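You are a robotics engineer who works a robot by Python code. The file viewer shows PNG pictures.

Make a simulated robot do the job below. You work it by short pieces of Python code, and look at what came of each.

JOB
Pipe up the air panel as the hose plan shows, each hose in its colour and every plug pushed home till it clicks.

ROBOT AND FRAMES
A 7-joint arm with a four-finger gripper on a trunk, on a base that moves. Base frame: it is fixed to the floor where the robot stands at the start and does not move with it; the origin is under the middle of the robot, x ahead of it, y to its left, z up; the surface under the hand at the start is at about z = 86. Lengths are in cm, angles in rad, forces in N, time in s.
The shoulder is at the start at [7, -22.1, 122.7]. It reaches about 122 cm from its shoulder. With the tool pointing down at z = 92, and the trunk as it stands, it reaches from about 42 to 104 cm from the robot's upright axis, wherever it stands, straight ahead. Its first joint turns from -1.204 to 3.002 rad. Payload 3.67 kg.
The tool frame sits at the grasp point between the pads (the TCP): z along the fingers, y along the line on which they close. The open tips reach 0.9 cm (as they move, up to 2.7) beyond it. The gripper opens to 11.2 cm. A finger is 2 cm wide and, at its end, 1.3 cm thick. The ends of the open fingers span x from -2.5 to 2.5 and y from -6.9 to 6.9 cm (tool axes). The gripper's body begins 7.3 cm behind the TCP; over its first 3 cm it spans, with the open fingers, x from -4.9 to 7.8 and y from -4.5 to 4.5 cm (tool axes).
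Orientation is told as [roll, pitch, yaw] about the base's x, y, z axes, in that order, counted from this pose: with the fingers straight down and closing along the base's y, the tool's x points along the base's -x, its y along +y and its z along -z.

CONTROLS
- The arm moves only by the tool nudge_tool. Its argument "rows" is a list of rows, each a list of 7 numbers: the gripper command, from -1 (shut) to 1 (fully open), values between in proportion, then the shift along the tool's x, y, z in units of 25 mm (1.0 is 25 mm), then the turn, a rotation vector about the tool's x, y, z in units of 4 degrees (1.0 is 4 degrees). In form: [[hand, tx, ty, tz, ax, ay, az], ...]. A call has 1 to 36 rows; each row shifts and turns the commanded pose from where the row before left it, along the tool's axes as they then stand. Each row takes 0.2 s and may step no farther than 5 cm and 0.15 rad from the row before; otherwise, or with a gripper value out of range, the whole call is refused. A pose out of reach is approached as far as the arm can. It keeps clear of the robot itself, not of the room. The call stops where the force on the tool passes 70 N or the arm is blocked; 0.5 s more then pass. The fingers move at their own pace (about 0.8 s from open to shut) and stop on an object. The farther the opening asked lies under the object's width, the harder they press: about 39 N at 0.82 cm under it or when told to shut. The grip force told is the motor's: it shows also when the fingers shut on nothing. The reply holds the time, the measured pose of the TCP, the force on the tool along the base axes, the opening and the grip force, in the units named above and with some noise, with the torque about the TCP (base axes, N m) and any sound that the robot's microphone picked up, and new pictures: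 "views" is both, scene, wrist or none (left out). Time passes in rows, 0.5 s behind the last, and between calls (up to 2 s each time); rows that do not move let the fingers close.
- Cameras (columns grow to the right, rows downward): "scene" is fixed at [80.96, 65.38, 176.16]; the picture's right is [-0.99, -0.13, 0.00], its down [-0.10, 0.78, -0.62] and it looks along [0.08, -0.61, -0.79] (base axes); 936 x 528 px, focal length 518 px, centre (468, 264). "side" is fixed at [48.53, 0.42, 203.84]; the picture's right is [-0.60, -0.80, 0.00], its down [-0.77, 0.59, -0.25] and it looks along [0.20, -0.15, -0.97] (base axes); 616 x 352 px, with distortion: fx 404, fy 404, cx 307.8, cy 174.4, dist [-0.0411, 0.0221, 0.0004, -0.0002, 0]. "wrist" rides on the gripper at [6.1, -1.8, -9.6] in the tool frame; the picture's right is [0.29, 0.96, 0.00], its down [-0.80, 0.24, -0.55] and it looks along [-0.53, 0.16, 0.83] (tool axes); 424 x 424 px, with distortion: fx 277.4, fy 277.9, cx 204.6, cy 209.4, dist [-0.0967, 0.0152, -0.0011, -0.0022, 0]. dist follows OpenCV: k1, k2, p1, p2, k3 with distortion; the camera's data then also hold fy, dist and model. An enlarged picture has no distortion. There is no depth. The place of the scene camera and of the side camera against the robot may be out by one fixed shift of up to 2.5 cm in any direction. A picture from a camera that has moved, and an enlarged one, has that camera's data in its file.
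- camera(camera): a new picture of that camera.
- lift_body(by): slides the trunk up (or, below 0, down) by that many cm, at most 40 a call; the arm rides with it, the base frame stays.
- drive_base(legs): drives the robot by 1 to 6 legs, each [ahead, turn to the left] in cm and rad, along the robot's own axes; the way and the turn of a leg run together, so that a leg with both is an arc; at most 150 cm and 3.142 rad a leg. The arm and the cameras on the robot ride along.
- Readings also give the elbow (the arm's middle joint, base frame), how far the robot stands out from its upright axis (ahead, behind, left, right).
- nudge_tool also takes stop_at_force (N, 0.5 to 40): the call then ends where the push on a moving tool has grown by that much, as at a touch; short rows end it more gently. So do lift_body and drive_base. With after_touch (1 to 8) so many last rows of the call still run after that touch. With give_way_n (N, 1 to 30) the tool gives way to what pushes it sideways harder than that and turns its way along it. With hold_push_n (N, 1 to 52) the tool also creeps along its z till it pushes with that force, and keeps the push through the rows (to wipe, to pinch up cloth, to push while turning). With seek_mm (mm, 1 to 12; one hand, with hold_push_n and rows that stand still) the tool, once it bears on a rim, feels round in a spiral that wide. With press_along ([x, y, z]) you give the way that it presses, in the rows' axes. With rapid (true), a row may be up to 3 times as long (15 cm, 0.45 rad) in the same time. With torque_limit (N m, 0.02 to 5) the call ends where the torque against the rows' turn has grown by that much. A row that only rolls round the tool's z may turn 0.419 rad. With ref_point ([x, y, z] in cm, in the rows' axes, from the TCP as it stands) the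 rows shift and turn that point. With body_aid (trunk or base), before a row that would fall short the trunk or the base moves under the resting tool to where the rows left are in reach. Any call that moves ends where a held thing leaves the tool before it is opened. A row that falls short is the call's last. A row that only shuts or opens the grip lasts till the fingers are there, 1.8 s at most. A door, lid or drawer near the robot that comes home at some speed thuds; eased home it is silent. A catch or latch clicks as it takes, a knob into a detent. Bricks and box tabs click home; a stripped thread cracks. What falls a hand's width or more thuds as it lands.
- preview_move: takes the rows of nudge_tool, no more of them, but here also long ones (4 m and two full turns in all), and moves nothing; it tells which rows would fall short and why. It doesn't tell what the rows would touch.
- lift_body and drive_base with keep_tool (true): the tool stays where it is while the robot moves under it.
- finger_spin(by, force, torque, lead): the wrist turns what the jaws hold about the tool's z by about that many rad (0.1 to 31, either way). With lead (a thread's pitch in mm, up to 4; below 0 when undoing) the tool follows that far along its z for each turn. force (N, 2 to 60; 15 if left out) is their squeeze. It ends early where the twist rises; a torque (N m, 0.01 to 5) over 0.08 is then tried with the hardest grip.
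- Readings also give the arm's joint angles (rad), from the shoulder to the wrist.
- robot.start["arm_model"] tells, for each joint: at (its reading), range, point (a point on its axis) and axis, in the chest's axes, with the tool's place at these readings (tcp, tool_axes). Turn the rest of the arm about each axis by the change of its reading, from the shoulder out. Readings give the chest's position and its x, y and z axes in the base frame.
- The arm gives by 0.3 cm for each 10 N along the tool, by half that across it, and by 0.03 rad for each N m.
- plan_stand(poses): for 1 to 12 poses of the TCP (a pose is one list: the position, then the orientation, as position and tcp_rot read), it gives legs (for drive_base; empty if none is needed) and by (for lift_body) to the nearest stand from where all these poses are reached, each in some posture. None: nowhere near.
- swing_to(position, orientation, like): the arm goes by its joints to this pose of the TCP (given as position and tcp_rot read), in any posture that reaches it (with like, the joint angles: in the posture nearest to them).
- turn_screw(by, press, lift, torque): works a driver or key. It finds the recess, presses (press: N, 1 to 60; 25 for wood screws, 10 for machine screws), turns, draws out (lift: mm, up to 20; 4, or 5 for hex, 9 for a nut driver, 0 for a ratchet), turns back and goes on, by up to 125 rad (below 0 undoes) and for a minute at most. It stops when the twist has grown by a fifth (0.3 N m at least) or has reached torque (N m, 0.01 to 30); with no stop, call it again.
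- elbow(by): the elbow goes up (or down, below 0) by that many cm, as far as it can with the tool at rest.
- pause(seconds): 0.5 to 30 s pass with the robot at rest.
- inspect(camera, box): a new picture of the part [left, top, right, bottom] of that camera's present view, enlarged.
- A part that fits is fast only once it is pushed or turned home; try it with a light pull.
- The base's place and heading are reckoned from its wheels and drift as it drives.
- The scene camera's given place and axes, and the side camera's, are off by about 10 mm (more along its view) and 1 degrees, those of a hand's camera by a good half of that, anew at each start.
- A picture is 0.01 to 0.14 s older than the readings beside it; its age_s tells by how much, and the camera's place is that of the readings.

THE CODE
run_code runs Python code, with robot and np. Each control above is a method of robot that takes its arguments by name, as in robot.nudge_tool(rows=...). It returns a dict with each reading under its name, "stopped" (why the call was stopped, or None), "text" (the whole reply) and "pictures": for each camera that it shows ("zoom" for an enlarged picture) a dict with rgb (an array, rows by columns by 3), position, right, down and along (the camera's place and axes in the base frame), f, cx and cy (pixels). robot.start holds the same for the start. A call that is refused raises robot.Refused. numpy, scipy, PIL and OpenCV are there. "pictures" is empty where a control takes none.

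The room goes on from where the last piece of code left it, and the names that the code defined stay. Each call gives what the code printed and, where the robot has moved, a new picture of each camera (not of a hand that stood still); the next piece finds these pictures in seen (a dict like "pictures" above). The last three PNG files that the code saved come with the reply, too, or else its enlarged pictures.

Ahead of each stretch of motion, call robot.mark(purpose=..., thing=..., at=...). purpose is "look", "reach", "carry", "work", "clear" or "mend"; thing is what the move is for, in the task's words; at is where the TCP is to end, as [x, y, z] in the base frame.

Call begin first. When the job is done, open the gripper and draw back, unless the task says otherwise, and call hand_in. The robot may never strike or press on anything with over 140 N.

Request:
begin()

```text
The code runs in /workdir/runs/start0.
time_s: 0.0
position: [42.7, -59.65, 120.96]
tcp_rot: [0.001, 0.0, 0.002]
ft_force: [-0.1, -0.6, 0.8]
wrist_torque: [-0.01, -0.01, 0.03]
finger_gap: 11.19
gripper_force: 0.1
joint angles: [2.875, 0.033, -0.901, 2.112, 0.251, -0.852, -1.054]
elbow: [22.67, -26.9, 172.17]
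trunk travel left (down, up): [-67.5, 16.5]
robot x, y, heading: [-0.16, -0.03, 0.002]
stands out: [49.2, 28.0, 30.0, 67.6]
chest position: [-0.01, -0.03, 122.72]
chest axes: [[1.0, 0.0, -0.0001], [0.0, 1.0, 0.0004], [0.0001, -0.0004, 1.0]]
at 0 s; pictures: scene, wrist, side
```

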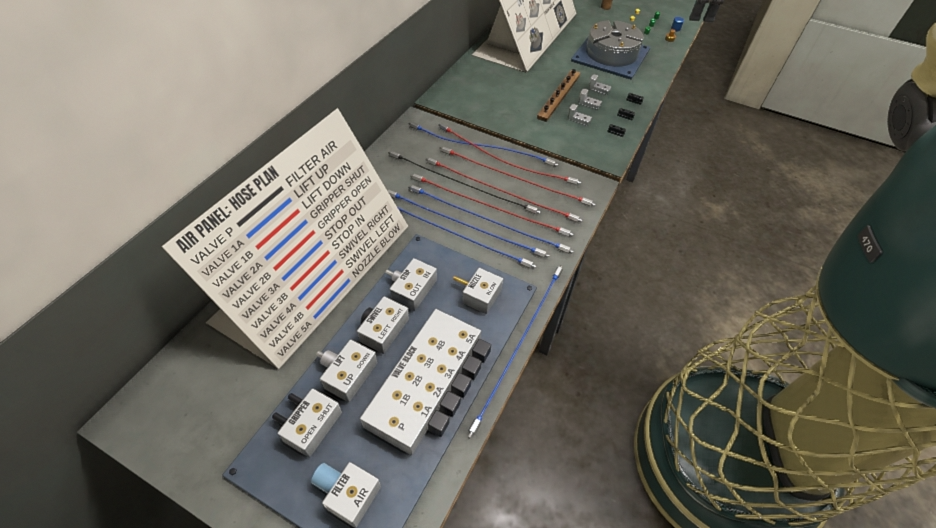

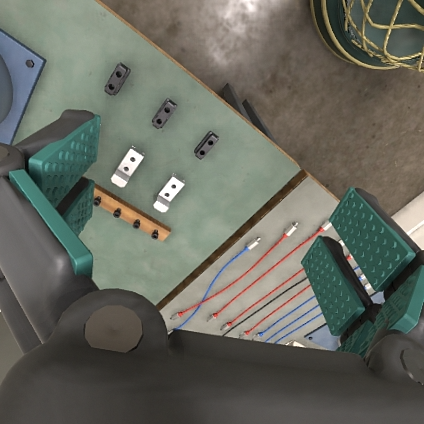

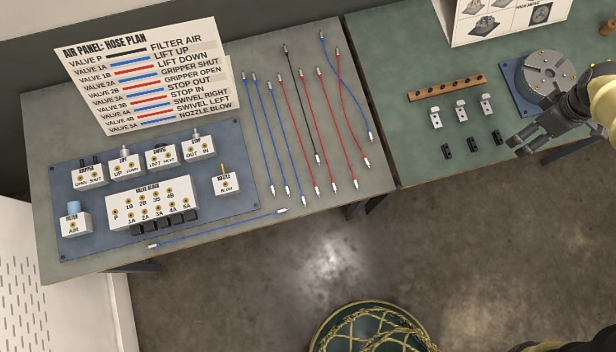

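```python
import json
from PIL import Image
print(robot.start.keys())
print({k:v for k,v in robot.start.items() if k not in ('pictures','text')})
for k,p in robot.start['pictures'].items():
    print(k,{a:(b if a!='rgb' else b.shape) for a,b in p.items()})
z1=robot.inspect(camera='scene',box=[150,100,420,380])
z2=robot.inspect(camera='scene',box=[220,230,560,528])
z3=robot.inspect(camera='scene',box=[370,100,630,290])
for z in (z1,z2,z3):
    print({a:(b if a!='rgb' else b.shape) for a,b in z['pictures']['zoom'].items()})
```

```text
dict_keys(['stopped', 'text', 'time_s', 'position', 'tcp_rot', 'ft_force', 'wrist_torque', 'finger_gap', 'gripper_force', 'joint angles', 'elbow', 'trunk travel left (down, up)', 'robot x, y, heading', 'stands out', 'chest position', 'chest axes', 'pictures', 'arm_model'])
{'stopped': None, 'time_s': 0.0, 'position': [42.7, -59.65, 120.96], 'tcp_rot': [0.001, 0.0, 0.002], 'ft_force': [-0.1, -0.6, 0.8], 'wrist_torque': [-0.01, -0.01, 0.03], 'finger_gap': 11.19, 'gripper_force': 0.1, 'joint angles': [2.875, 0.033, -0.901, 2.112, 0.251, -0.852, -1.054], 'elbow': [22.67, -26.9, 172.17], 'trunk travel left (down, up)': [-67.5, 16.5], 'robot x, y, heading': [-0.16, -0.03, 0.002], 'stands out': [49.2, 28.0, 30.0, 67.6], 'chest position': [-0.01, -0.03, 122.72], 'chest axes': [[1.0, 0.0, -0.0001], [0.0, 1.0, 0.0004], [0.0001, -0.0004, 1.0]], 'arm_model': {'at': [2.87473, 0.03316, -0.89989, 2.11272, 0.25098, -0.85085, -1.05331], 'range': [[-1.15192, 2.96706], [-0.40143, 2.56563], [-2.56563, 2.56563], [0.03491, 2.51327], [-2.86234, 2.86234], [-2.00713, 2.00713], [-3.00197, 3.00197]], 'point': [[6.99, -13.56, 0.01], [6.99, -22.1, 0.02], [11.1, -22.61, 15.06], [22.86, -26.66, 49.46], [30.52, -38.28, 42.01], [42.66, -59.62, 20.5], [42.66, -59.62, 15.0]],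 'axis': [[0.0, -1.0, 0.0004], [0.9646, -0.0001, -0.2637], [0.2635, -0.0327, 0.9641], [0.7609, 0.6213, -0.1869], [0.372, -0.6538, -0.6589], [-0.8691, -0.4946, 0.0], [0.0003, -0.0005, -1.0]], 'slides': [False, False, False, False, False, False, False], 'tcp': [42.66, -59.63, -1.65], 'tool_axes': [[-1.0, 0.0002, -0.0003], [0.0002, 1.0, -0.0005], [0.0003, -0.0005, -1.0]]}}
scene {'position': array([ 80.96,  65.38, 176.16]), 'right': array([-0.9911, -0.1329,  0.    ]), 'down': array([-0.1047,  0.7808, -0.616 ]), 'along': array([ 0.0819, -0.6105, -0.7878]), 'f': 517.6, 'cx': 468.0, 'cy': 264.0, 'age_s': 0.092, 'rgb': (528, 936, 3)}
wrist {'position': array([ 36.65, -61.57, 130.61]), 'right': array([-2.876e-01,  9.577e-01, -5.000e-04]), 'down': array([0.797 , 0.2396, 0.5543]), 'along': array([ 0.531 ,  0.1591, -0.8323]), 'f': 277.4, 'cx': 204.6, 'cy': 209.4, 'fy': 277.9, 'dist': array([-0.0967,  0.0152, -0.0011, -0.0022,  0.    ]), 'model': 'radial', 'age_s': 0.084, 'rgb': (424, 424, 3)}
side {'position': array([ 48.53,   0.42, 203.84]), 'right': array([-0.6041, -0.7969,  0.    ]), 'down': array([-0.7721,  0.5853, -0.2475]), 'along': array([ 0.1973, -0.1495, -0.9689]), 'f': 404.0, 'cx': 307.8, 'cy': 174.4, 'fy': 404.0, 'dist': array([-0.0411,  0.0221,  0.0004, -0.0002,  0.    ]), 'model': 'radial', 'age_s': 0.09, 'rgb': (352, 616, 3)}
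{'position': array([ 80.96,  65.38, 176.16]), 'right': array([-0.9911, -0.1329,  0.    ]), 'down': array([-0.1047,  0.7808, -0.616 ]), 'along': array([ 0.0819, -0.6105, -0.7878]), 'f': 976.1, 'cx': 813.1, 'cy': 309.3, 'age_s': 0.092, 'rgb': (528, 936, 3)}
{'position': array([ 80.96,  65.38, 176.16]), 'right': array([-0.9911, -0.1329,  0.    ]), 'down': array([-0.1047,  0.7808, -0.616 ]), 'along': array([ 0.0819, -0.6105, -0.7878]), 'f': 917.1, 'cx': 606.2, 'cy': 60.2, 'age_s': 0.092, 'rgb': (528, 936, 3)}
{'position': array([ 80.96,  65.38, 176.16]), 'right': array([-0.9911, -0.1329,  0.    ]), 'down': array([-0.1047,  0.7808, -0.616 ]), 'along': array([ 0.0819, -0.6105, -0.7878]), 'f': 1438.4, 'cx': 379.1, 'cy': 455.7, 'age_s': 0.092, 'rgb': (528, 936, 3)}
at 0 s; pictures: 002_zoom.png, 003_zoom.png, 004_zoom.png
```

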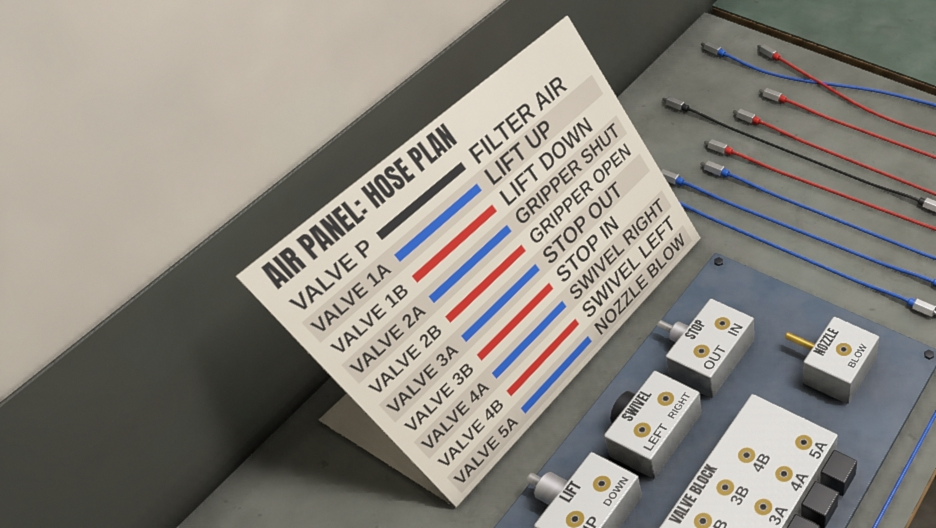

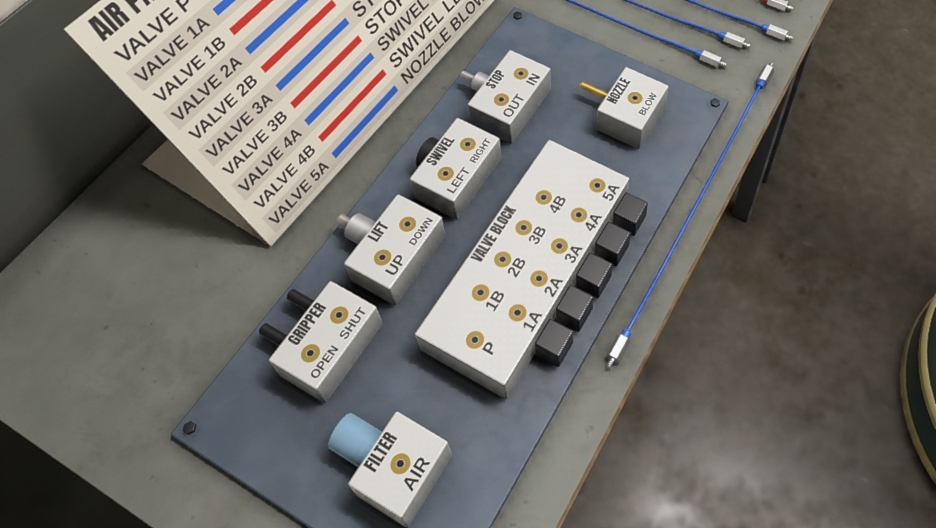

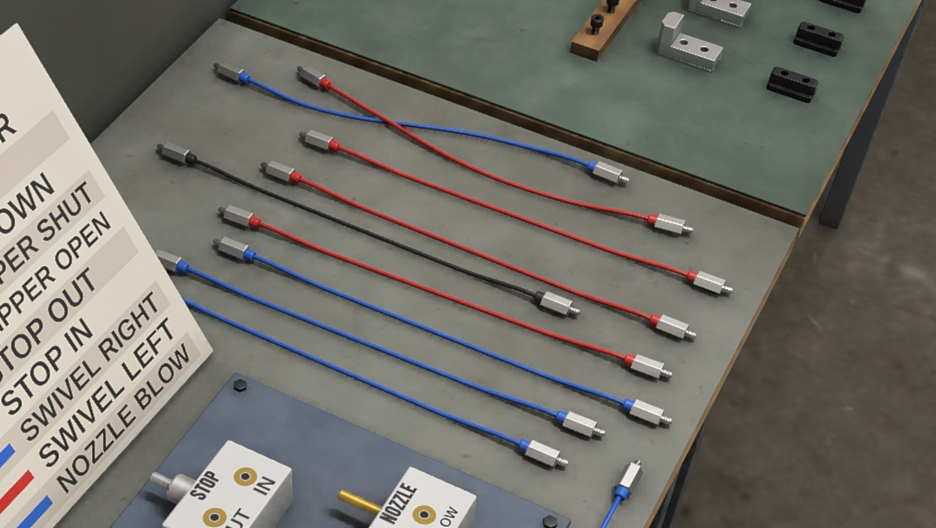

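```python
z4=robot.inspect(camera='side',box=[40,10,240,150])
z5=robot.inspect(camera='side',box=[40,110,270,270])
z6=robot.inspect(camera='side',box=[220,20,400,250])
for z in (z4,z5,z6):
    print({a:(b if a!='rgb' else b.shape) for a,b in z['pictures']['zoom'].items()})
```

```text
{'position': array([ 48.53,   0.42, 203.84]), 'right': array([-0.6041, -0.7969,  0.    ]), 'down': array([-0.7721,  0.5853, -0.2475]), 'along': array([ 0.1973, -0.1495, -0.9689]), 'f': 997.5, 'cx': 728.0, 'cy': 413.1, 'age_s': 0.09, 'rgb': (353, 616, 3)}
{'position': array([ 48.53,   0.42, 203.84]), 'right': array([-0.6041, -0.7969,  0.    ]), 'down': array([-0.7721,  0.5853, -0.2475]), 'along': array([ 0.1973, -0.1495, -0.9689]), 'f': 878.4, 'cx': 644.5, 'cy': 142.1, 'age_s': 0.09, 'rgb': (353, 616, 3)}
{'position': array([ 48.53,   0.42, 203.84]), 'right': array([-0.6041, -0.7969,  0.    ]), 'down': array([-0.7721,  0.5853, -0.2475]), 'along': array([ 0.1973, -0.1495, -0.9689]), 'f': 616.1, 'cx': 304.5, 'cy': 237.2, 'age_s': 0.09, 'rgb': (353, 616, 3)}
at 0 s; pictures: 005_zoom.png, 006_zoom.png, 007_zoom.png
```

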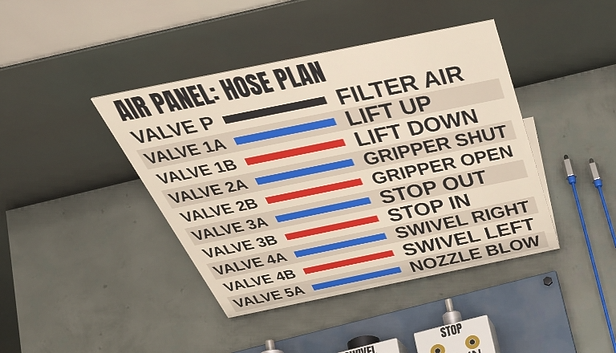

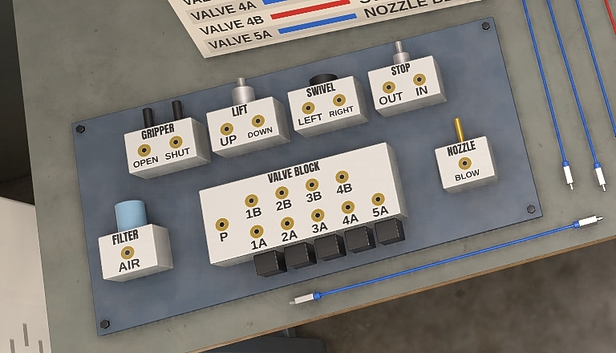

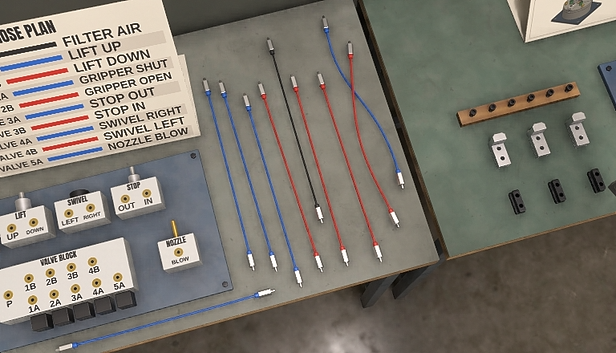

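```python
z7=robot.inspect(camera='scene',box=[490,215,610,290])
z8=robot.inspect(camera='scene',box=[370,380,520,460])
z9=robot.inspect(camera='scene',box=[370,110,490,210])
```

```text
at 0 s; pictures: 008_zoom.png, 009_zoom.png, 010_zoom.png
```

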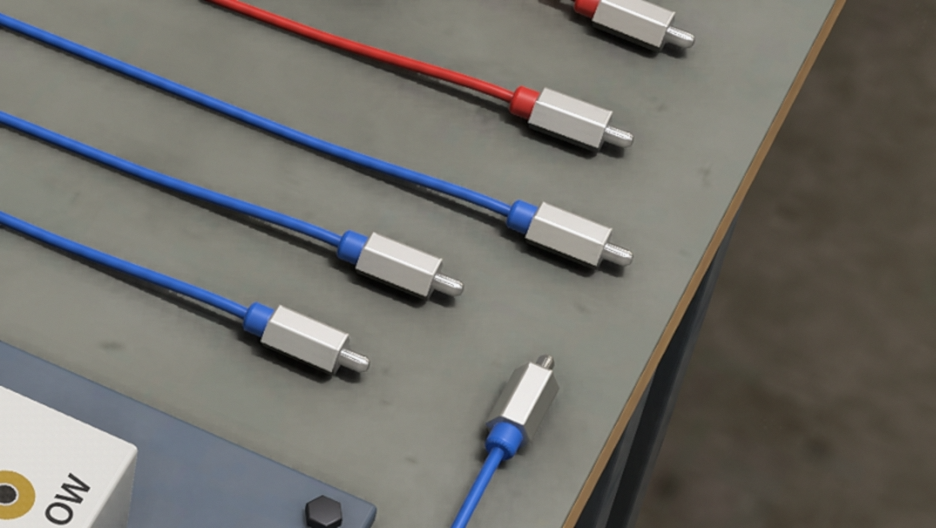

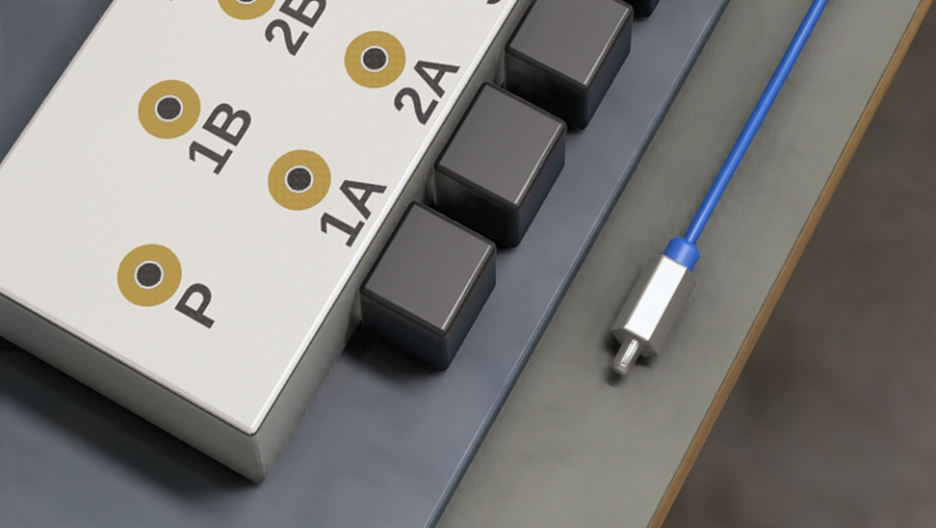

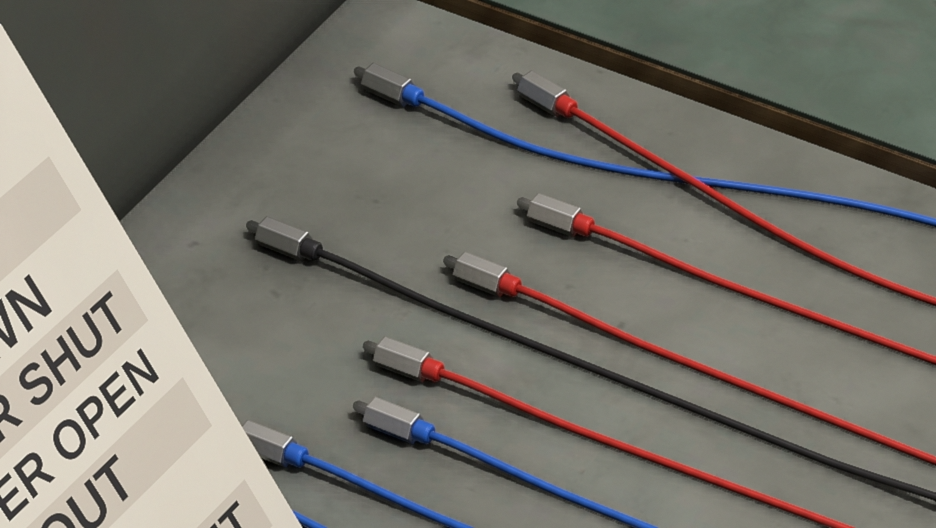

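```python
a=robot.inspect(camera='side',box=[490,80,616,180])
b=robot.inspect(camera='wrist',box=[0,90,220,310])
c=robot.inspect(camera='wrist',box=[230,170,424,364])
```

```text
at 0 s; pictures: 011_zoom.png, 012_zoom.png, 013_zoom.png
```

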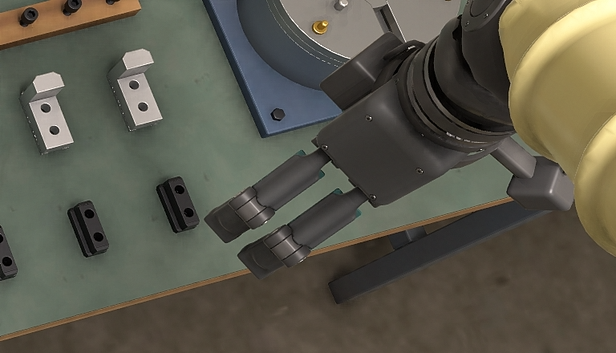

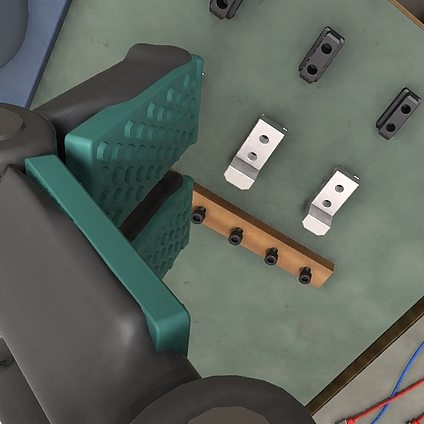

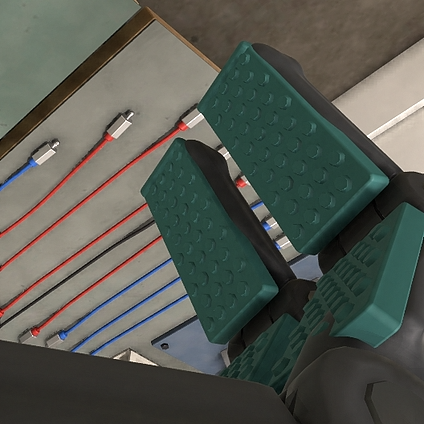

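```python
import cv2, pickle
from scipy.spatial.transform import Rotation as Rot
from scipy import ndimage as ndi
from scipy.optimize import least_squares
np.set_printoptions(precision=3,suppress=True,linewidth=150)
def Kof(p):
    return np.array([[p['f'],0,p['cx']],[0,p.get('fy',p['f']),p['cy']],[0,0,1.]])
def Rof(p):
    return np.array([p['right'],p['down'],p['along']]).T  # cam->base
def norm_pt(p,uv):
    uv=np.array(uv,float).reshape(-1,1,2)
    d=p.get('dist',None)
    d=np.zeros(5) if d is None else np.array(d,float)
    return cv2.undistortPointsIter(uv,Kof(p),d,None,None,(3,50,1e-9)).reshape(-1,2)
def ray(p,uv):
    n=norm_pt(p,uv)[0]
    d=Rof(p)@np.array([n[0],n[1],1.]); return np.array(p['position'],float),d/np.linalg.norm(d)
def onz(p,uv,z):
    o,d=ray(p,uv); return o+d*(z-o[2])/d[2]
def proj(p,X):
    X=np.array(X,float).reshape(-1,3)
    Y=(X-np.array(p['position']))@Rof(p)
    d=p.get('dist',None)
    d=np.zeros(5) if d is None else np.array(d,float)
    return cv2.projectPoints(Y,np.zeros(3),np.zeros(3),Kof(p),d)[0].reshape(-1,2)
def tri(rays):
    A=np.zeros((3,3));b=np.zeros(3)
    for o,d in rays:
        M=np.eye(3)-np.outer(d,d);A+=M;b+=M@o
    X=np.linalg.solve(A,b)
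    return X,[np.linalg.norm(np.cross(X-o,d)) for o,d in rays]
def zoom(cam,box):
    return robot.inspect(camera=cam,box=[int(round(v)) for v in box])['pictures']['zoom']
S0=robot.start['pictures']['scene'];D0=robot.start['pictures']['side'];W0=robot.start['pictures']['wrist']
def rings(p,minA=30):
    hsv=cv2.cvtColor(p['rgb'],cv2.COLOR_RGB2HSV)
    m=(hsv[...,0]>14)&(hsv[...,0]<32)&(hsv[...,1]>90)&(hsv[...,2]>90)
    mf=ndi.binary_fill_holes(m)
    lab,n=ndi.label(mf);out=[]
    for i in range(1,n+1):
        mm=lab==i;A=mm.sum()
        if A<minA: continue
        hole=(mm&~m).sum()
        ys,xs=np.nonzero(mm)
        if xs.min()==0 or ys.min()==0 or xs.max()==m.shape[1]-1 or ys.max()==m.shape[0]-1: continue
        if hole<0.05*A: continue
        out.append((xs.mean(),ys.mean(),A,hole))
    return out
for z in (z2,z5):
    p=z['pictures']['zoom']
    for r in rings(p):
        print(np.array(r), onz(p,r[:2],90))
    print()
```

```text
[520.529  73.16  119.     30.   ] [99.674  1.877 90.   ]
[634.595  97.702 121.     35.   ] [85.934  3.627 90.   ]
[500.88   99.088 125.     31.   ] [101.208   5.874  90.   ]
[467.34  143.745 141.     36.   ] [103.669  12.367  90.   ]
[445.076 173.158 158.     41.   ] [105.215  16.4    90.   ]
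[596.929 184.865 155.     41.   ] [88.64  15.651 90.   ]
[543.27  196.994 159.     46.   ] [94.113 17.885 90.   ]
[578.327 214.433 171.     47.   ] [90.086 19.453 90.   ]
[407.189 223.611 175.     48.   ] [107.676  22.899  90.   ]
[523.159 227.282 170.     48.   ] [95.565 21.706 90.   ]
[559.028 245.531 179.     51.   ] [91.511 23.269 90.   ]
[382.146 257.071 198.     48.   ] [109.2    26.945  90.   ]
[502.319 258.888 188.     52.   ] [96.998 25.512 90.   ]
[538.52  278.051 196.     54.   ] [92.966 27.082 90.   ]
[480.112 292.21  205.     55.   ] [98.461 29.341 90.   ]
[517.089 312.451 213.     59.   ] [94.408 30.922 90.   ]
[338.756 314.557 221.     56.   ] [111.688  33.457  90.   ]
[474.487 339.451 224.     61.   ] [97.952 34.139 90.   ]
[309.846 352.846 241.     60.   ] [113.237  37.511  90.   ]
[399.967 463.322 301.     75.   ] [102.021  46.057  90.   ]

[418.966  79.162 117.     20.   ] [97.329  1.996 90.   ]
[388.504  86.948 115.     21.   ] [98.901  5.912 90.   ]
[338.828  99.707 116.     22.   ] [101.442  12.264  90.   ]
[307.892 107.6   120.     21.   ] [103.021  16.192  90.   ]
[257.8   120.633 120.     21.   ] [105.531  22.531  90.   ]
[226.276 128.569 123.     21.   ] [107.134  26.477  90.   ]
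[175.467 141.68  122.     20.   ] [109.662  32.821  90.   ]
[143.766 149.758 124.     21.   ] [111.242  36.748  90.   ]
[464.39  162.805 123.     29.   ] [83.914  3.655 90.   ]
[341.573 176.54  124.     28.   ] [92.195 17.668 90.   ]
[311.579 184.452 126.     25.   ] [93.683 21.399 90.   ]
[281.289 192.398 128.     26.   ] [95.183 25.146 90.   ]
[377.725 198.855 131.     26.   ] [86.775 15.486 90.   ]
[250.969 200.298 131.     21.   ] [96.685 28.877 90.   ]
[347.685 206.831 130.     22.   ] [88.262 19.207 90.   ]
[317.114 214.947 132.     21.   ] [89.769 22.977 90.   ]
[286.918 222.985 134.     21.   ] [91.247 26.685 90.   ]
[221.806 224.119 134.     24.   ] [96.258 33.542 90.   ]
[256.169 231.103 136.     20.   ] [92.754 30.439 90.   ]
[127.03  252.226 133.     29.   ] [100.488  45.201  90.   ]
at 0 s; pictures: none, as the robot has not moved
```

```python
names_scene=['STOP_IN','NOZZLE','STOP_OUT','SW_RIGHT','SW_LEFT','5A','4B','4A','LIFT_DOWN','3B','3A','LIFT_UP','2B','2A','1B','1A','GR_SHUT','P','GR_OPEN','FILTER']
names_side=['STOP_IN','STOP_OUT','SW_RIGHT','SW_LEFT','LIFT_DOWN','LIFT_UP','GR_SHUT','GR_OPEN','NOZZLE','4B','3B','2B','5A','1B','4A','3A','2A','P','1A','FILTER']
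def tonorm(p,uv): return norm_pt(p,uv)[0]
obsS={};obsD={}
for nm,z,base,obs,cam,half in ((names_scene,z2,S0,obsS,'scene',(78,44)),(names_side,z5,D0,obsD,'side',(52,30))):
    p=z['pictures']['zoom']
    for n,r in zip(nm,rings(p)):
        X=onz(p,r[:2],90);uv=proj(base,X)[0]
        H,Wd=base['rgb'].shape[:2]
        l=min(max(uv[0]-half[0],0),Wd-2*half[0]);t=min(max(uv[1]-half[1],0),H-2*half[1])
        q=zoom(cam,[l,t,l+2*half[0],t+2*half[1]])
        e=proj(q,X)[0]
        rr=min(rings(q,100),key=lambda a:np.hypot(a[0]-e[0],a[1]-e[1]))
        obs[n]=(tonorm(q,rr[:2]),rr[2],q['f'])
def rayn(p,n):
    d=Rof(p)@np.array([n[0],n[1],1.]); return np.array(p['position'],float),d/np.linalg.norm(d)
P0={}
for n in names_scene:
    X,e=tri([rayn(S0,obsS[n][0]),rayn(D0,obsD[n][0])]);P0[n]=X
    dist=(X-D0['position'])@D0['along']
    print(n,X,np.array(e), 2*np.sqrt(obsD[n][1]/np.pi)/obsD[n][2]*dist)
Image.fromarray(q['rgb']).save('a.png')
```

```text
STOP_IN [98.814  1.734 88.995] [1.058 1.058] 1.6924331296563022
NOZZLE [85.086  3.385 88.989] [0.935 0.935] 1.7065528754633772
STOP_OUT [100.401   5.726  88.952] [1.018 1.018] 1.7025688823929508
SW_RIGHT [102.963  12.18   88.848] [0.972 0.972] 1.7027645775470404
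SW_LEFT [104.566  16.169  88.744] [0.945 0.945] 1.7168418445215037
5A [87.931 15.406 88.853] [0.814 0.814] 1.731748607677414
4B [93.466 17.626 88.78 ] [0.828 0.828] 1.7225908534452763
4A [89.432 19.198 88.778] [0.778 0.778] 1.7293712894500806
LIFT_DOWN [107.157  22.647  88.609] [0.896 0.896] 1.7168913380305897
3B [94.97  21.429 88.7  ] [0.801 0.801] 1.725817909091997
3A [90.927 23.005 88.708] [0.751 0.751] 1.7367668543675945
LIFT_UP [108.774  26.674  88.507] [0.867 0.867] 1.7270722216191117
2B [96.487 25.237 88.61 ] [0.766 0.766] 1.7262419150897592
2A [92.438 26.807 88.611] [0.714 0.714] 1.7355054973446182
1B [98.009 29.065 88.518] [0.733 0.733] 1.741369490563716
1A [93.953 30.635 88.518] [0.68 0.68] 1.7516558941684546
GR_SHUT [111.407  33.184  88.304] [0.822 0.822] 1.7242041994320418
P [97.579 33.858 88.396] [0.674 0.674] 1.736142613563047
GR_OPEN [113.051  37.235  88.166] [0.794 0.794] 1.7382594641228402
FILTER [101.918  45.846  88.012] [0.566 0.566] 1.7453254428366203
at 0 s; pictures: a.png
```

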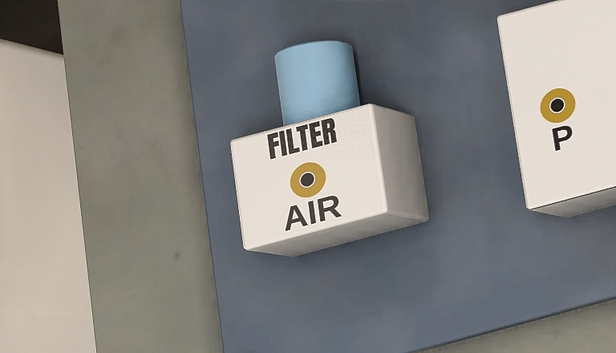

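```python
def grid(p,fn,step=50,scale=1.0):
    im=p['rgb'].copy() if isinstance(p,dict) else p.copy()
    if scale!=1: im=cv2.resize(im,None,fx=scale,fy=scale,interpolation=cv2.INTER_CUBIC)
    H,W=im.shape[:2]
    for x in range(0,int(W/scale),step):
        cv2.line(im,(int(x*scale),0),(int(x*scale),8),(255,255,0),1);cv2.putText(im,str(x),(int(x*scale)+2,20),0,0.35,(255,255,0),1)
    for y in range(0,int(H/scale),step):
        cv2.line(im,(0,int(y*scale)),(8,int(y*scale)),(255,255,0),1);cv2.putText(im,str(y),(10,int(y*scale)+4),0,0.35,(255,255,0),1)
    Image.fromarray(im).save(fn)
A1=zoom('scene',[200,380,440,528]);A2=zoom('scene',[330,215,570,370]);A3=zoom('side',[40,150,200,270])
grid(A1,'a.png');grid(A2,'b.png');grid(A3,'c.png',scale=1.5)
```

```text
at 0 s; pictures: a.png, b.png, c.png
```

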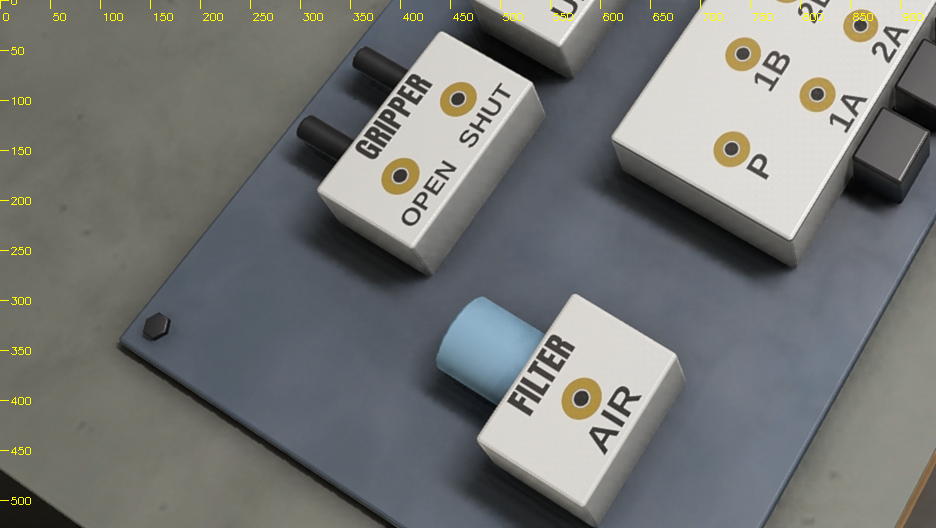

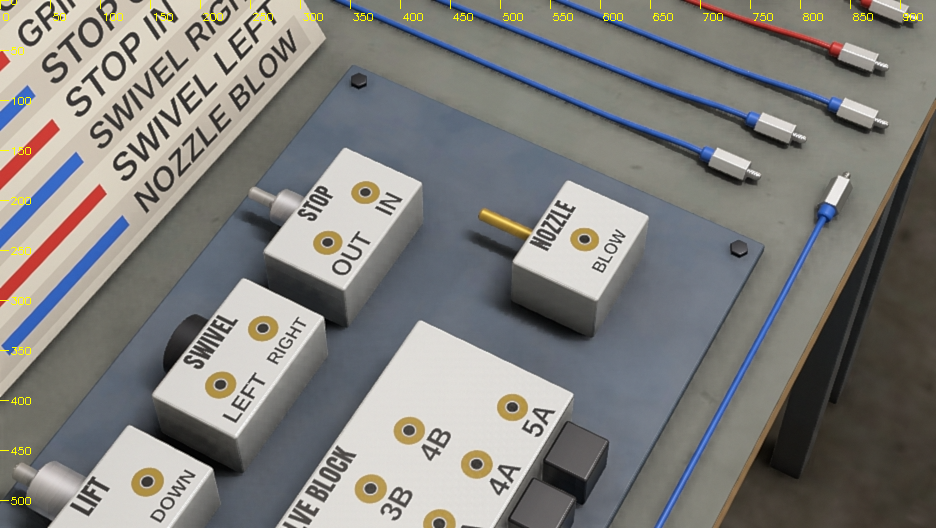

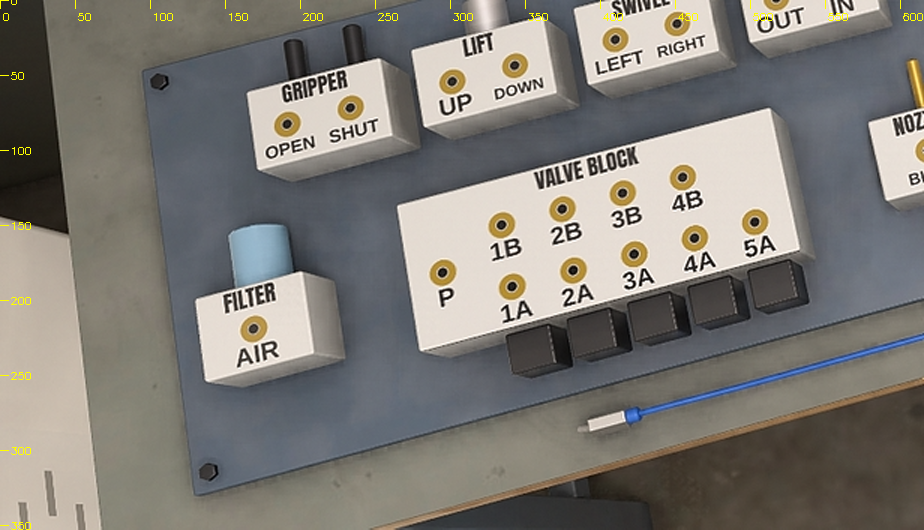

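```python
def colmask(rgb,col):
    hsv=cv2.cvtColor(rgb,cv2.COLOR_RGB2HSV).astype(int)
    h,s,v=hsv[...,0],hsv[...,1],hsv[...,2]
    if col=='blue': return (h>100)&(h<125)&(s>125)&(v>70)
    if col=='red': return ((h<8)|(h>172))&(s>125)&(v>70)
    if col=='black': return (v<62)
# hoses from panel outward: near collar / far collar in z3 (scene) and z6 (side)
H0={'B1':('blue',(525,445),None,(250,254),(209,95)),
'B2':('blue',(561,416),(181,267),(273,254),(226,97)),
'B3':('blue',(630,405),(247,254),(296,271),(249,110)),
'R1':('red',(630,359),(254,221),(318,254),(265,98)),
'R2':('red',(656,320),(295,177),(342,250),(296,91)),
'K':('black',(538,297),(191,158),(318,206),(272,55)),
'R3':('red',(692,275),(334,146),(376,245),(323,88)),
'R4':('red',(654,219),(325,84),(392,211),(351,57)),
'B4':('blue',(592,166),(244,77),(399,173),(326,33)),
'B5':('blue',(622,493),None,(258,295),(77,345))}
pz3=z3['pictures']['zoom'];pz6=z6['pictures']['zoom']
def collar_obs(cam,base,pz,uv,col,half):
    X=onz(pz,uv,85.5);u=proj(base,X)[0];H,Wd=base['rgb'].shape[:2]
    l=min(max(u[0]-half[0],0),Wd-2*half[0]);t=min(max(u[1]-half[1],0),H-2*half[1])
    q=zoom(cam,[l,t,l+2*half[0],t+2*half[1]]);e=proj(q,X)[0]
    m=colmask(q['rgb'],col);m=ndi.binary_fill_holes(ndi.binary_closing(m,iterations=1))
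    dt=ndi.distance_transform_edt(m)
    yy,xx=np.mgrid[:m.shape[0],:m.shape[1]]
    dt[np.hypot(xx-e[0],yy-e[1])>20]=0
    w=np.clip(dt-0.75*dt.max(),0,None)
    c=np.array([(w*xx).sum()/w.sum(),(w*yy).sum()/w.sum()])
    return tonorm(q,c),c-e,dt.max()
tieS={n:obsS[n][0] for n in obsS};tieD={n:obsD[n][0] for n in obsD}
for h,(col,sn,sf,dn,df) in H0.items():
    for e,s,d in (('n',sn,dn),('f',sf,df)):
        if s is not None:
            r=collar_obs('scene',S0,pz3,s,col,(78,44));tieS[h+e]=r[0];print(h+e,'S',r[1],r[2],end=' ')
        r=collar_obs('side',D0,pz6,d,col,(52,30));tieD[h+e]=r[0];print(h+e,'D',r[1],r[2])
r=collar_obs('scene',S0,z2['pictures']['zoom'],(625,335),'blue',(78,44));tieS['B5f']=r[0];print(r)
p1=z1['pictures']['zoom'];p4=z4['pictures']['zoom'];p5=z5['pictures']['zoom']
for n,s,d in (('sTL',(237,276),(91,97)),('sTR',(569,15),(495,20)),('sBL',(457,508),(228,319)),('sBR',(700,237),(559,248))):
    tieS[n]=tonorm(p1,s);tieD[n]=tonorm(p4,d)
tieS['bBL']=tonorm(A1,(156,325));tieS['bBR']=tonorm(A2,(358,79));tieS['bFR']=tonorm(A2,(738,247))
tieD['bBL']=tonorm(p5,(80,128));tieD['bBR']=tonorm(p5,(485,26));tieD['bFR']=tonorm(p5,(532,209))
wz=zoom('wrist',[150,160,370,380]);grid(wz,'a.png',scale=2.2)
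```

```text
B1n S [-4.083 -1.074] 10.0 B1n D [-4.33  -8.117] 7.0710678118654755
B1f D [-3.709 -6.987] 8.94427190999916
B2n S [-1.72  -0.206] 10.0 B2n D [-7.624 -3.723] 6.708203932499369
B2f S [ 3.853 -1.909] 10.198039027185569 B2f D [-6.96  -6.105] 8.54400374531753
B3n S [-5.87  -1.417] 10.0 B3n D [ -1.084 -10.149] 7.211102550927978
B3f S [ 5.993 -0.042] 10.0 B3f D [-2.439 -6.202] 8.54400374531753
R1n S [-3.676 -0.584] 10.0 R1n D [-8.766 -1.292] 7.615773105863909
R1f S [1.502 0.965] 10.295630140987 R1f D [-5.202 -5.394] 9.219544457292887
R2n S [-4.375 -2.309] 9.899494936611665 R2n D [ 0.146 -9.261] 7.615773105863909
R2f S [ 0.752 -0.82 ] 9.848857801796104 R2f D [-0.779 -6.44 ] 9.055385138137417
Kn S [-6.271  6.48 ] 11.180339887498949 Kn D [ -8.766 -12.986] 5.0
Kf S [-0.988  6.328] 14.317821063276353 Kf D [-0.971 -9.21 ] 9.848857801796104
R3n S [-1.919  0.951] 9.219544457292887 R3n D [-4.171 -5.607] 7.810249675906654
R3f S [ 0.775 -1.898] 9.486832980505138 R3f D [-1.064 -4.945] 8.94427190999916
R4n S [-5.372 -0.087] 9.899494936611665 R4n D [-6.218 -2.894] 7.810249675906654
R4f S [ 0.439 -2.999] 9.219544457292887 R4f D [-2.461 -3.326] 9.0
B4n S [-2.317 -0.978] 8.54400374531753 B4n D [-4.472 -8.835] 6.708203932499369
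B4f S [ 0.968 -0.31 ] 8.94427190999916 B4f D [ 1.606 -9.298] 8.246211251235321
B5n S [-1.261 -0.612] 14.142135623730951 B5n D [-9.666  1.597] 4.123105625617661
B5f D [-7.449 -0.701] 9.486832980505138
(array([0.021, 0.297]), array([ 2.288, -7.367]), np.float64(6.708203932499369))
at 0 s; pictures: a.png
```

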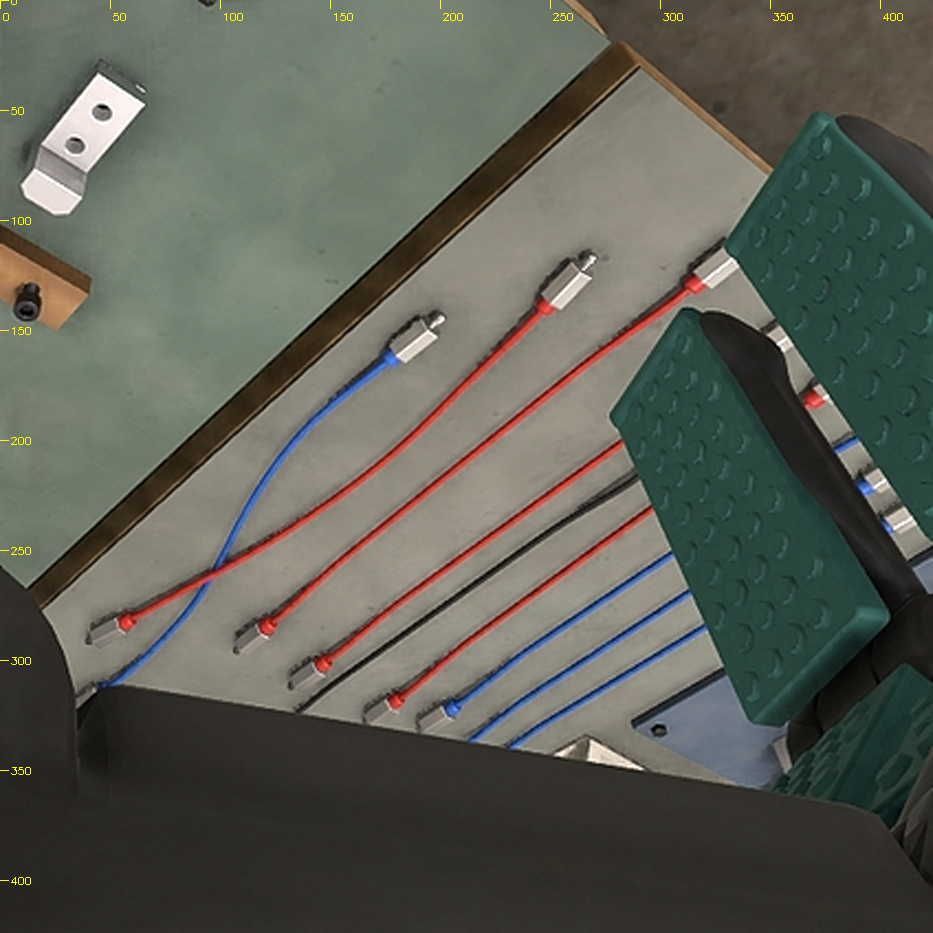

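```python
tieW={n:tonorm(wz,np.array(u)/2.2) for n,u in {'B4n':(391,357),'R4n':(546,305),'R3n':(693,285),'R4f':(126,622),'R3f':(268,626),'R2f':(323,664),'R1f':(396,701),'B3f':(453,708),'bBR':(659,731),'R1n':(813,398),'B2n':(865,487),'B1n':(886,526)}.items()}
allp=sorted(set(tieS)&set(tieD))
cams0=[S0,D0,W0];ties=[tieS,tieD,tieW]
X0=np.array([tri([rayn(S0,tieS[n]),rayn(D0,tieD[n])])[0] for n in allp])
def unpack(x):
    C=[]
    for i,c in enumerate(cams0):
        R=Rot.from_rotvec(x[6*i:6*i+3]).as_matrix()@Rof(c)
        t=np.array(c['position'])+x[6*i+3:6*i+6]+(x[18:21] if i<2 else 0)
        C.append((R,t))
    return C,x[21:24],x[24:].reshape(-1,3)
def res(x):
    C,zz,X=unpack(x);r=[]
    for i,(R,t) in enumerate(C):
        for j,n in enumerate(allp):
            if n in ties[i]:
                Y=(X[j]-t)@R;s=0.0002 if n in obsS else 0.0008
                if n[0]=='K' or n[:2]=='B5': s=0.003
                if i==2: s=0.002
                r+=list((Y[:2]/Y[2]-ties[i][n])/s)
        r+=list(x[6*i:6*i+3]/(0.012 if i<2 else 0.007))+list(x[6*i+3:6*i+6]/(0.8 if i<2 else 0.4))
    r+=list(x[18:21]/1.2)
    for j,n in enumerate(allp):
        if n in obsS: r.append((X[j,2]-zz[0])/0.02)
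        elif n[0] in 'BRK': r.append((X[j,2]-zz[1])/0.05)
        elif n[0]=='b': r.append((X[j,2]-zz[2])/0.05)
    return np.array(r)
x0=np.r_[np.zeros(21),88.6,85.5,85.5,X0.ravel()]
sol=least_squares(res,x0,loss='soft_l1');C,zz,X=unpack(sol.x)
print(sol.cost,sol.x[:24])
P1={n:X[j] for j,n in enumerate(allp)}
e1=P1['5A']-P1['1A'];e1[2]=0;e1/=np.linalg.norm(e1);e2=np.array([-e1[1],e1[0],0]);print(e1,e2,np.degrees(np.arctan2(e2[1],e2[0])))
O=P1['1A'].copy()
def pan(X): 
    X=np.array(X);return np.array([(X-O)@e1,(X-O)@e2,X[2]])
for n in allp: print(n,P1[n],pan(P1[n]))
CAL={'scene':C[0],'side':C[1]}
def fix(p,cam):
    q=dict(p);R,t=CAL[cam];q['position']=t;q['right'],q['down'],q['along']=R.T;return q
```

```text
9.584924616561459 [ 0.004  0.029 -0.008  0.3   -0.324 -0.542  0.002  0.005  0.011 -0.24   0.17   0.665  0.006  0.001  0.002 -0.013  0.034 -0.016  0.115 -0.311  0.142
 90.325 85.986 86.288]
[-0.361 -0.933  0.   ] [ 0.933 -0.361  0.   ] -21.140662162380533
1A [91.839 31.035 90.324] [ 0.     0.    90.324]
1B [95.794 29.51  90.325] [-0.004  4.239 90.325]
2A [90.382 27.265 90.325] [ 4.042  0.001 90.325]
2B [94.337 25.74  90.325] [ 4.038  4.239 90.325]
3A [88.927 23.51  90.328] [ 8.07  -0.002 90.328]
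3B [92.88  21.982 90.325] [ 8.069  4.237 90.325]
4A [87.478 19.748 90.327] [12.101  0.004 90.327]
4B [91.429 18.223 90.326] [12.098  4.239 90.326]
5A [86.022 15.992 90.328] [16.129 -0.    90.328]
B1n [76.28  -6.917 85.985] [41.01  -0.824 85.985]
B2f [107.011 -22.293  85.987] [44.267 33.384 85.987]
B2n [ 73.511 -10.298  85.991] [45.162 -2.188 85.991]
B3f [101.535 -24.663  85.987] [48.453 29.132 85.987]
B3n [ 68.13  -12.376  85.982] [49.041 -6.457 85.982]
B4f [106.457 -48.855  85.985] [69.241 42.447 85.985]
B4n [ 72.073 -41.142  85.984] [74.449  7.596 85.984]
B5f [81.218 29.991 85.987] [ 4.804 -9.529 85.987]
B5n [68.443 -3.096 85.988] [40.272 -9.511 85.988]
FILTER [99.439 45.932 90.32 ] [-16.635   1.716  90.32 ]
GR_OPEN [110.264  37.55   90.326] [-12.721  14.836  90.326]
GR_SHUT [108.732  33.591  90.327] [-8.476 14.834 90.327]
Kf [109.182 -36.112  85.985] [56.374 40.394 85.985]
Kn [ 76.411 -23.402  85.984] [56.338  5.243 85.984]
LIFT_DOWN [104.728  23.245  90.327] [ 2.618 14.831 90.327]
LIFT_UP [106.259  27.206  90.328] [-1.629 14.831 90.328]
NOZZLE [83.257  4.088 90.323] [28.229  1.715 90.323]
P [95.342 34.213 90.322] [-4.227  2.121 90.322]
R1f [101.842 -28.82   85.984] [52.219 30.917 85.984]
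R1n [ 68.154 -17.34   85.98 ] [53.662 -4.644 85.98 ]
R2f [ 99.18  -35.255  85.986] [59.181 30.756 85.986]
R2n [ 66.047 -22.236  85.986] [58.988 -4.843 85.986]
R3f [ 96.264 -40.177  85.988] [64.824 29.81  85.988]
R3n [ 62.859 -27.983  85.991] [65.498 -5.744 85.991]
R4f [ 98.49  -49.257  85.986] [72.49  35.162 85.986]
R4n [ 66.369 -34.692  85.987] [70.49  -0.051 85.987]
STOP_IN [96.721  2.567 90.322] [24.792 14.821 90.322]
STOP_OUT [98.259  6.522 90.326] [20.548 14.829 90.326]
SW_LEFT [102.256  16.858  90.324] [ 9.467 14.829 90.324]
SW_RIGHT [100.727  12.911  90.328] [13.699 14.827 90.328]
bBL [120.517  44.5    86.29 ] [-22.901  21.892  86.29 ]
bBR [99.6   -9.421 86.291] [34.935 21.83  86.291]
bFR [73.771  0.422 86.282] [35.07  -5.811 86.282]
sBL [119.425  25.666  85.825] [-4.941 27.666 85.825]
sBR [102.558 -13.147  86.018] [37.343 25.932 86.018]
sTL [133.402  19.388 112.074] [ -4.126  42.966 112.074]
sTR [116.219 -19.369 112.077] [ 38.22   40.918 112.077]
at 0 s; pictures: none, as the robot has not moved
```

```python
p7=fix(z7['pictures']['zoom'],'scene')
def Z(p,uv,z): return pan(onz(p,uv,z))
# plug B1n in z7
print('pin tip',Z(p7,(369,365),86.0))
for uv in ((349,335),(342,349),(278,305),(272,317)): print('top face',Z(p7,uv,86.7))
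for uv in ((334,373),(262,343)): print('side vertex',Z(p7,uv,86.0))
print('collar end',Z(p7,(247,316),86.0))
a1=fix(A1,'scene');a2=fix(A2,'scene')
print('gripper block',[Z(a1,u,90.33) for u in ((441,31),(533,83),(415,249),(317,190))])
print('valve block',[Z(a1,u,90.33) for u in ((612,141),(793,240))],[Z(a2,u,90.33) for u in ((419,320),(573,395))])
print('filter',[Z(a1,u,90.33) for u in ((575,293),(678,355),(585,507),(477,440))])
print('nozzle',[Z(a2,u,90.33) for u in ((568,180),(649,214),(598,302),(512,262))])
print('stop',[Z(a2,u,90.33) for u in ((345,147),(422,180),(345,291),(263,253))])
a3=fix(A3,'side');p8=fix(z8['pictures']['zoom'],'scene')
X,e=tri([ray(p8,(443,335)),ray(a3,np.array((513,376))/1.5)]);print('solenoid corner',pan(X),e)
s0=fix(S0,'scene');d0=fix(D0,'side')
print('table',[Z(s0,u,85.25) for u in ((78,432),(445,522),(618,182),(411,106),(211,527))])
print('table side',[Z(d0,u,85.25) for u in ((42,286),(394,190),(21,92),(340,17))])
print('panel',[Z(a1,u,85.8) for u in ((119,343),)],[Z(a2,u,85.8) for u in ((353,65),(764,245))])
# overlay of hand frame in side zoom
ps=fix(a['pictures']['zoom'],'side') if isinstance(a,dict) and 'pictures' in a else None
hz=fix(zoom('side',[470,40,616,200]),'side')
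R0=np.diag([-1.,1,-1])
def Rtool(rpy): return Rot.from_euler('xyz',rpy).as_matrix()@R0
Rt=Rtool(robot.start['tcp_rot']);pt=np.array(robot.start['position'])
im=cv2.resize(hz['rgb'],None,fx=2,fy=2,interpolation=cv2.INTER_CUBIC)
def draw(im,p,pts,col,s=2):
    u=proj(p,pts)*s
    for i in range(len(u)-1): cv2.line(im,tuple(int(v) for v in u[i]),tuple(int(v) for v in u[i+1]),col,1)
T=lambda L:np.array(L)@Rt.T+pt
for z in (-7.3,-10.3): draw(im,hz,T([[-4.9,-4.5,z],[7.8,-4.5,z],[7.8,4.5,z],[-4.9,4.5,z],[-4.9,-4.5,z]]),(255,0,0))
draw(im,hz,T([[-2.5,-6.9,.9],[2.5,-6.9,.9],[2.5,6.9,.9],[-2.5,6.9,.9],[-2.5,-6.9,.9]]),(0,255,0))
draw(im,hz,T([[0,0,0],[0,0,-22]]),(255,255,0))
u=proj(hz,T([[6.1,-1.8,-9.6]]))[0]*2;cv2.circle(im,(int(u[0]),int(u[1])),5,(0,255,255),2)
Image.fromarray(im).save('a.png')
```

```text
pin tip [41.006 -4.713 86.   ]
top face [41.239 -3.831 86.7  ]
top face [40.628 -3.864 86.7  ]
top face [41.228 -1.41  86.7  ]
top face [40.701 -1.445 86.7  ]
side vertex [40.18  -3.889 86.   ]
side vertex [40.144 -1.443 86.   ]
collar end [40.886 -0.582 86.   ]
gripper block [array([-6.131, 17.728, 90.33 ]), array([-6.111, 12.216, 90.33 ]), array([-15.037,  12.087,  90.33 ]), array([-15.077,  17.745,  90.33 ])]
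valve block [array([-6.626,  7.245, 90.33 ]), array([-6.447, -2.676, 90.33 ])] [array([18.52 ,  7.388, 90.33 ]), array([18.46 , -2.578, 90.33 ])]
filter [array([-13.146,   4.606,  90.33 ]), array([-13.14 ,  -0.928,  90.33 ]), array([-20.068,  -0.97 ,  90.33 ]), array([-20.137,   4.61 ,  90.33 ])]
nozzle [array([31.64 ,  4.609, 90.33 ]), array([31.769, -0.815, 90.33 ]), array([24.645, -0.996, 90.33 ]), array([24.661,  4.68 , 90.33 ])]
stop [array([27.132, 17.727, 90.33 ]), array([27.267, 12.328, 90.33 ]), array([18.136, 12.118, 90.33 ]), array([18.049, 17.707, 90.33 ])]
solenoid corner [-1.42  -5.443 88.97 ] [np.float64(0.07186431174395201), np.float64(0.07186431174394252)]
table [array([-30.667,  50.176,  85.25 ]), array([-12.603, -12.543,  85.25 ]), array([ 76.867, -11.865,  85.25 ]), array([77.167, 50.231, 85.25 ]), array([-30.774,  19.259,  85.25 ])]
table side [array([-30.367, -12.263,  85.25 ]), array([ 76.286, -12.237,  85.25 ]), array([-30.381,  50.948,  85.25 ]), array([77.669, 49.661, 85.25 ])]
panel [array([-24.283,  23.011,  85.8  ])] [array([36.251, 23.074, 85.8  ]), array([36.312, -7.027, 85.8  ])]
at 0 s; pictures: a.png
```

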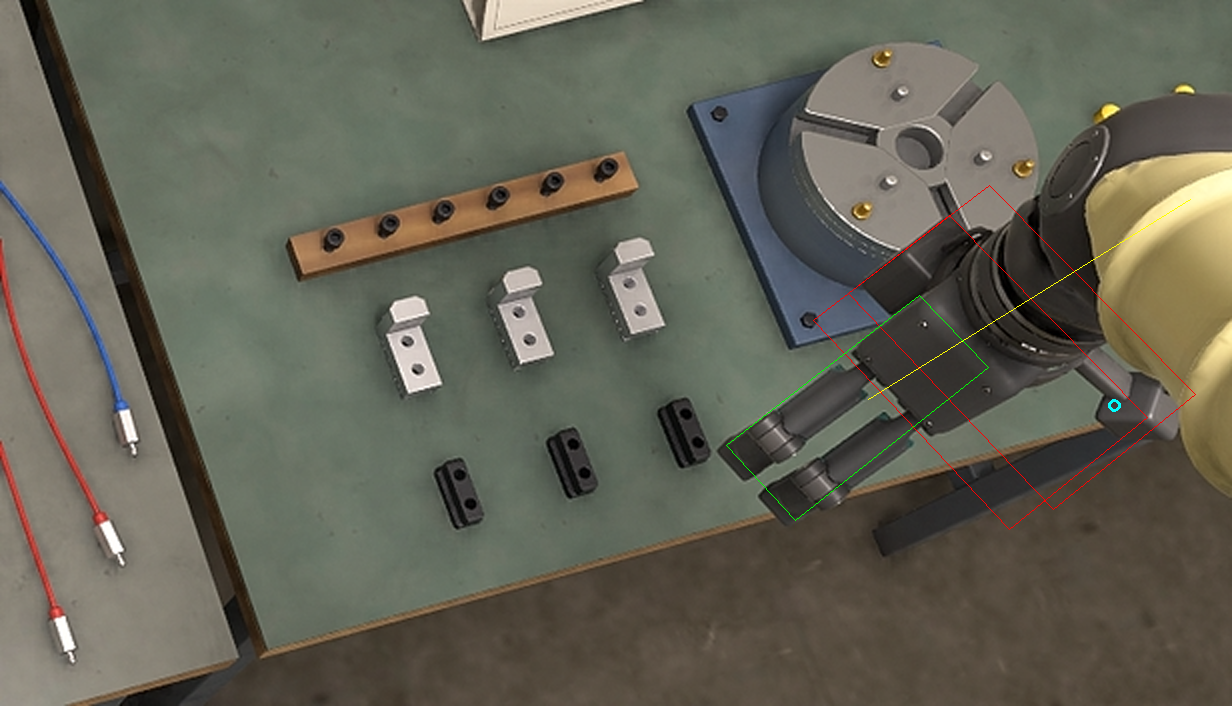

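```python
def totool(p,pos,rpy):
    R=Rtool(rpy);q=dict(p);q['position']=(np.array(p['position'])-pos)@R
    for k in ('right','down','along'): q[k]=np.array(p[k])@R
    return q
wt=totool(W0,np.array(robot.start['position']),robot.start['tcp_rot'])
print(wt['position'],wt['right'],wt['down'],wt['along'])
pc=totool(c['pictures']['zoom'] if 'pictures' in c else None,np.array(robot.start['position']),robot.start['tcp_rot']) if isinstance(c,dict) else None
wr=totool(zoom('wrist',[290,180,424,345]),np.array(robot.start['position']),robot.start['tcp_rot'])
wl=totool(zoom('wrist',[10,100,140,270]),np.array(robot.start['position']),robot.start['tcp_rot'])
grid(wr,'a.png',scale=2);grid(wl,'b.png',scale=2)
def ony(p,uv,y):
    o,d=ray(p,uv);return o+d*(y-o[1])/d[1]
```

```text
[ 6.054 -1.898 -9.652] [0.286 0.958 0.001] [-0.797  0.239 -0.554] [-0.531  0.157  0.832]
at 0 s; pictures: a.png, b.png
```

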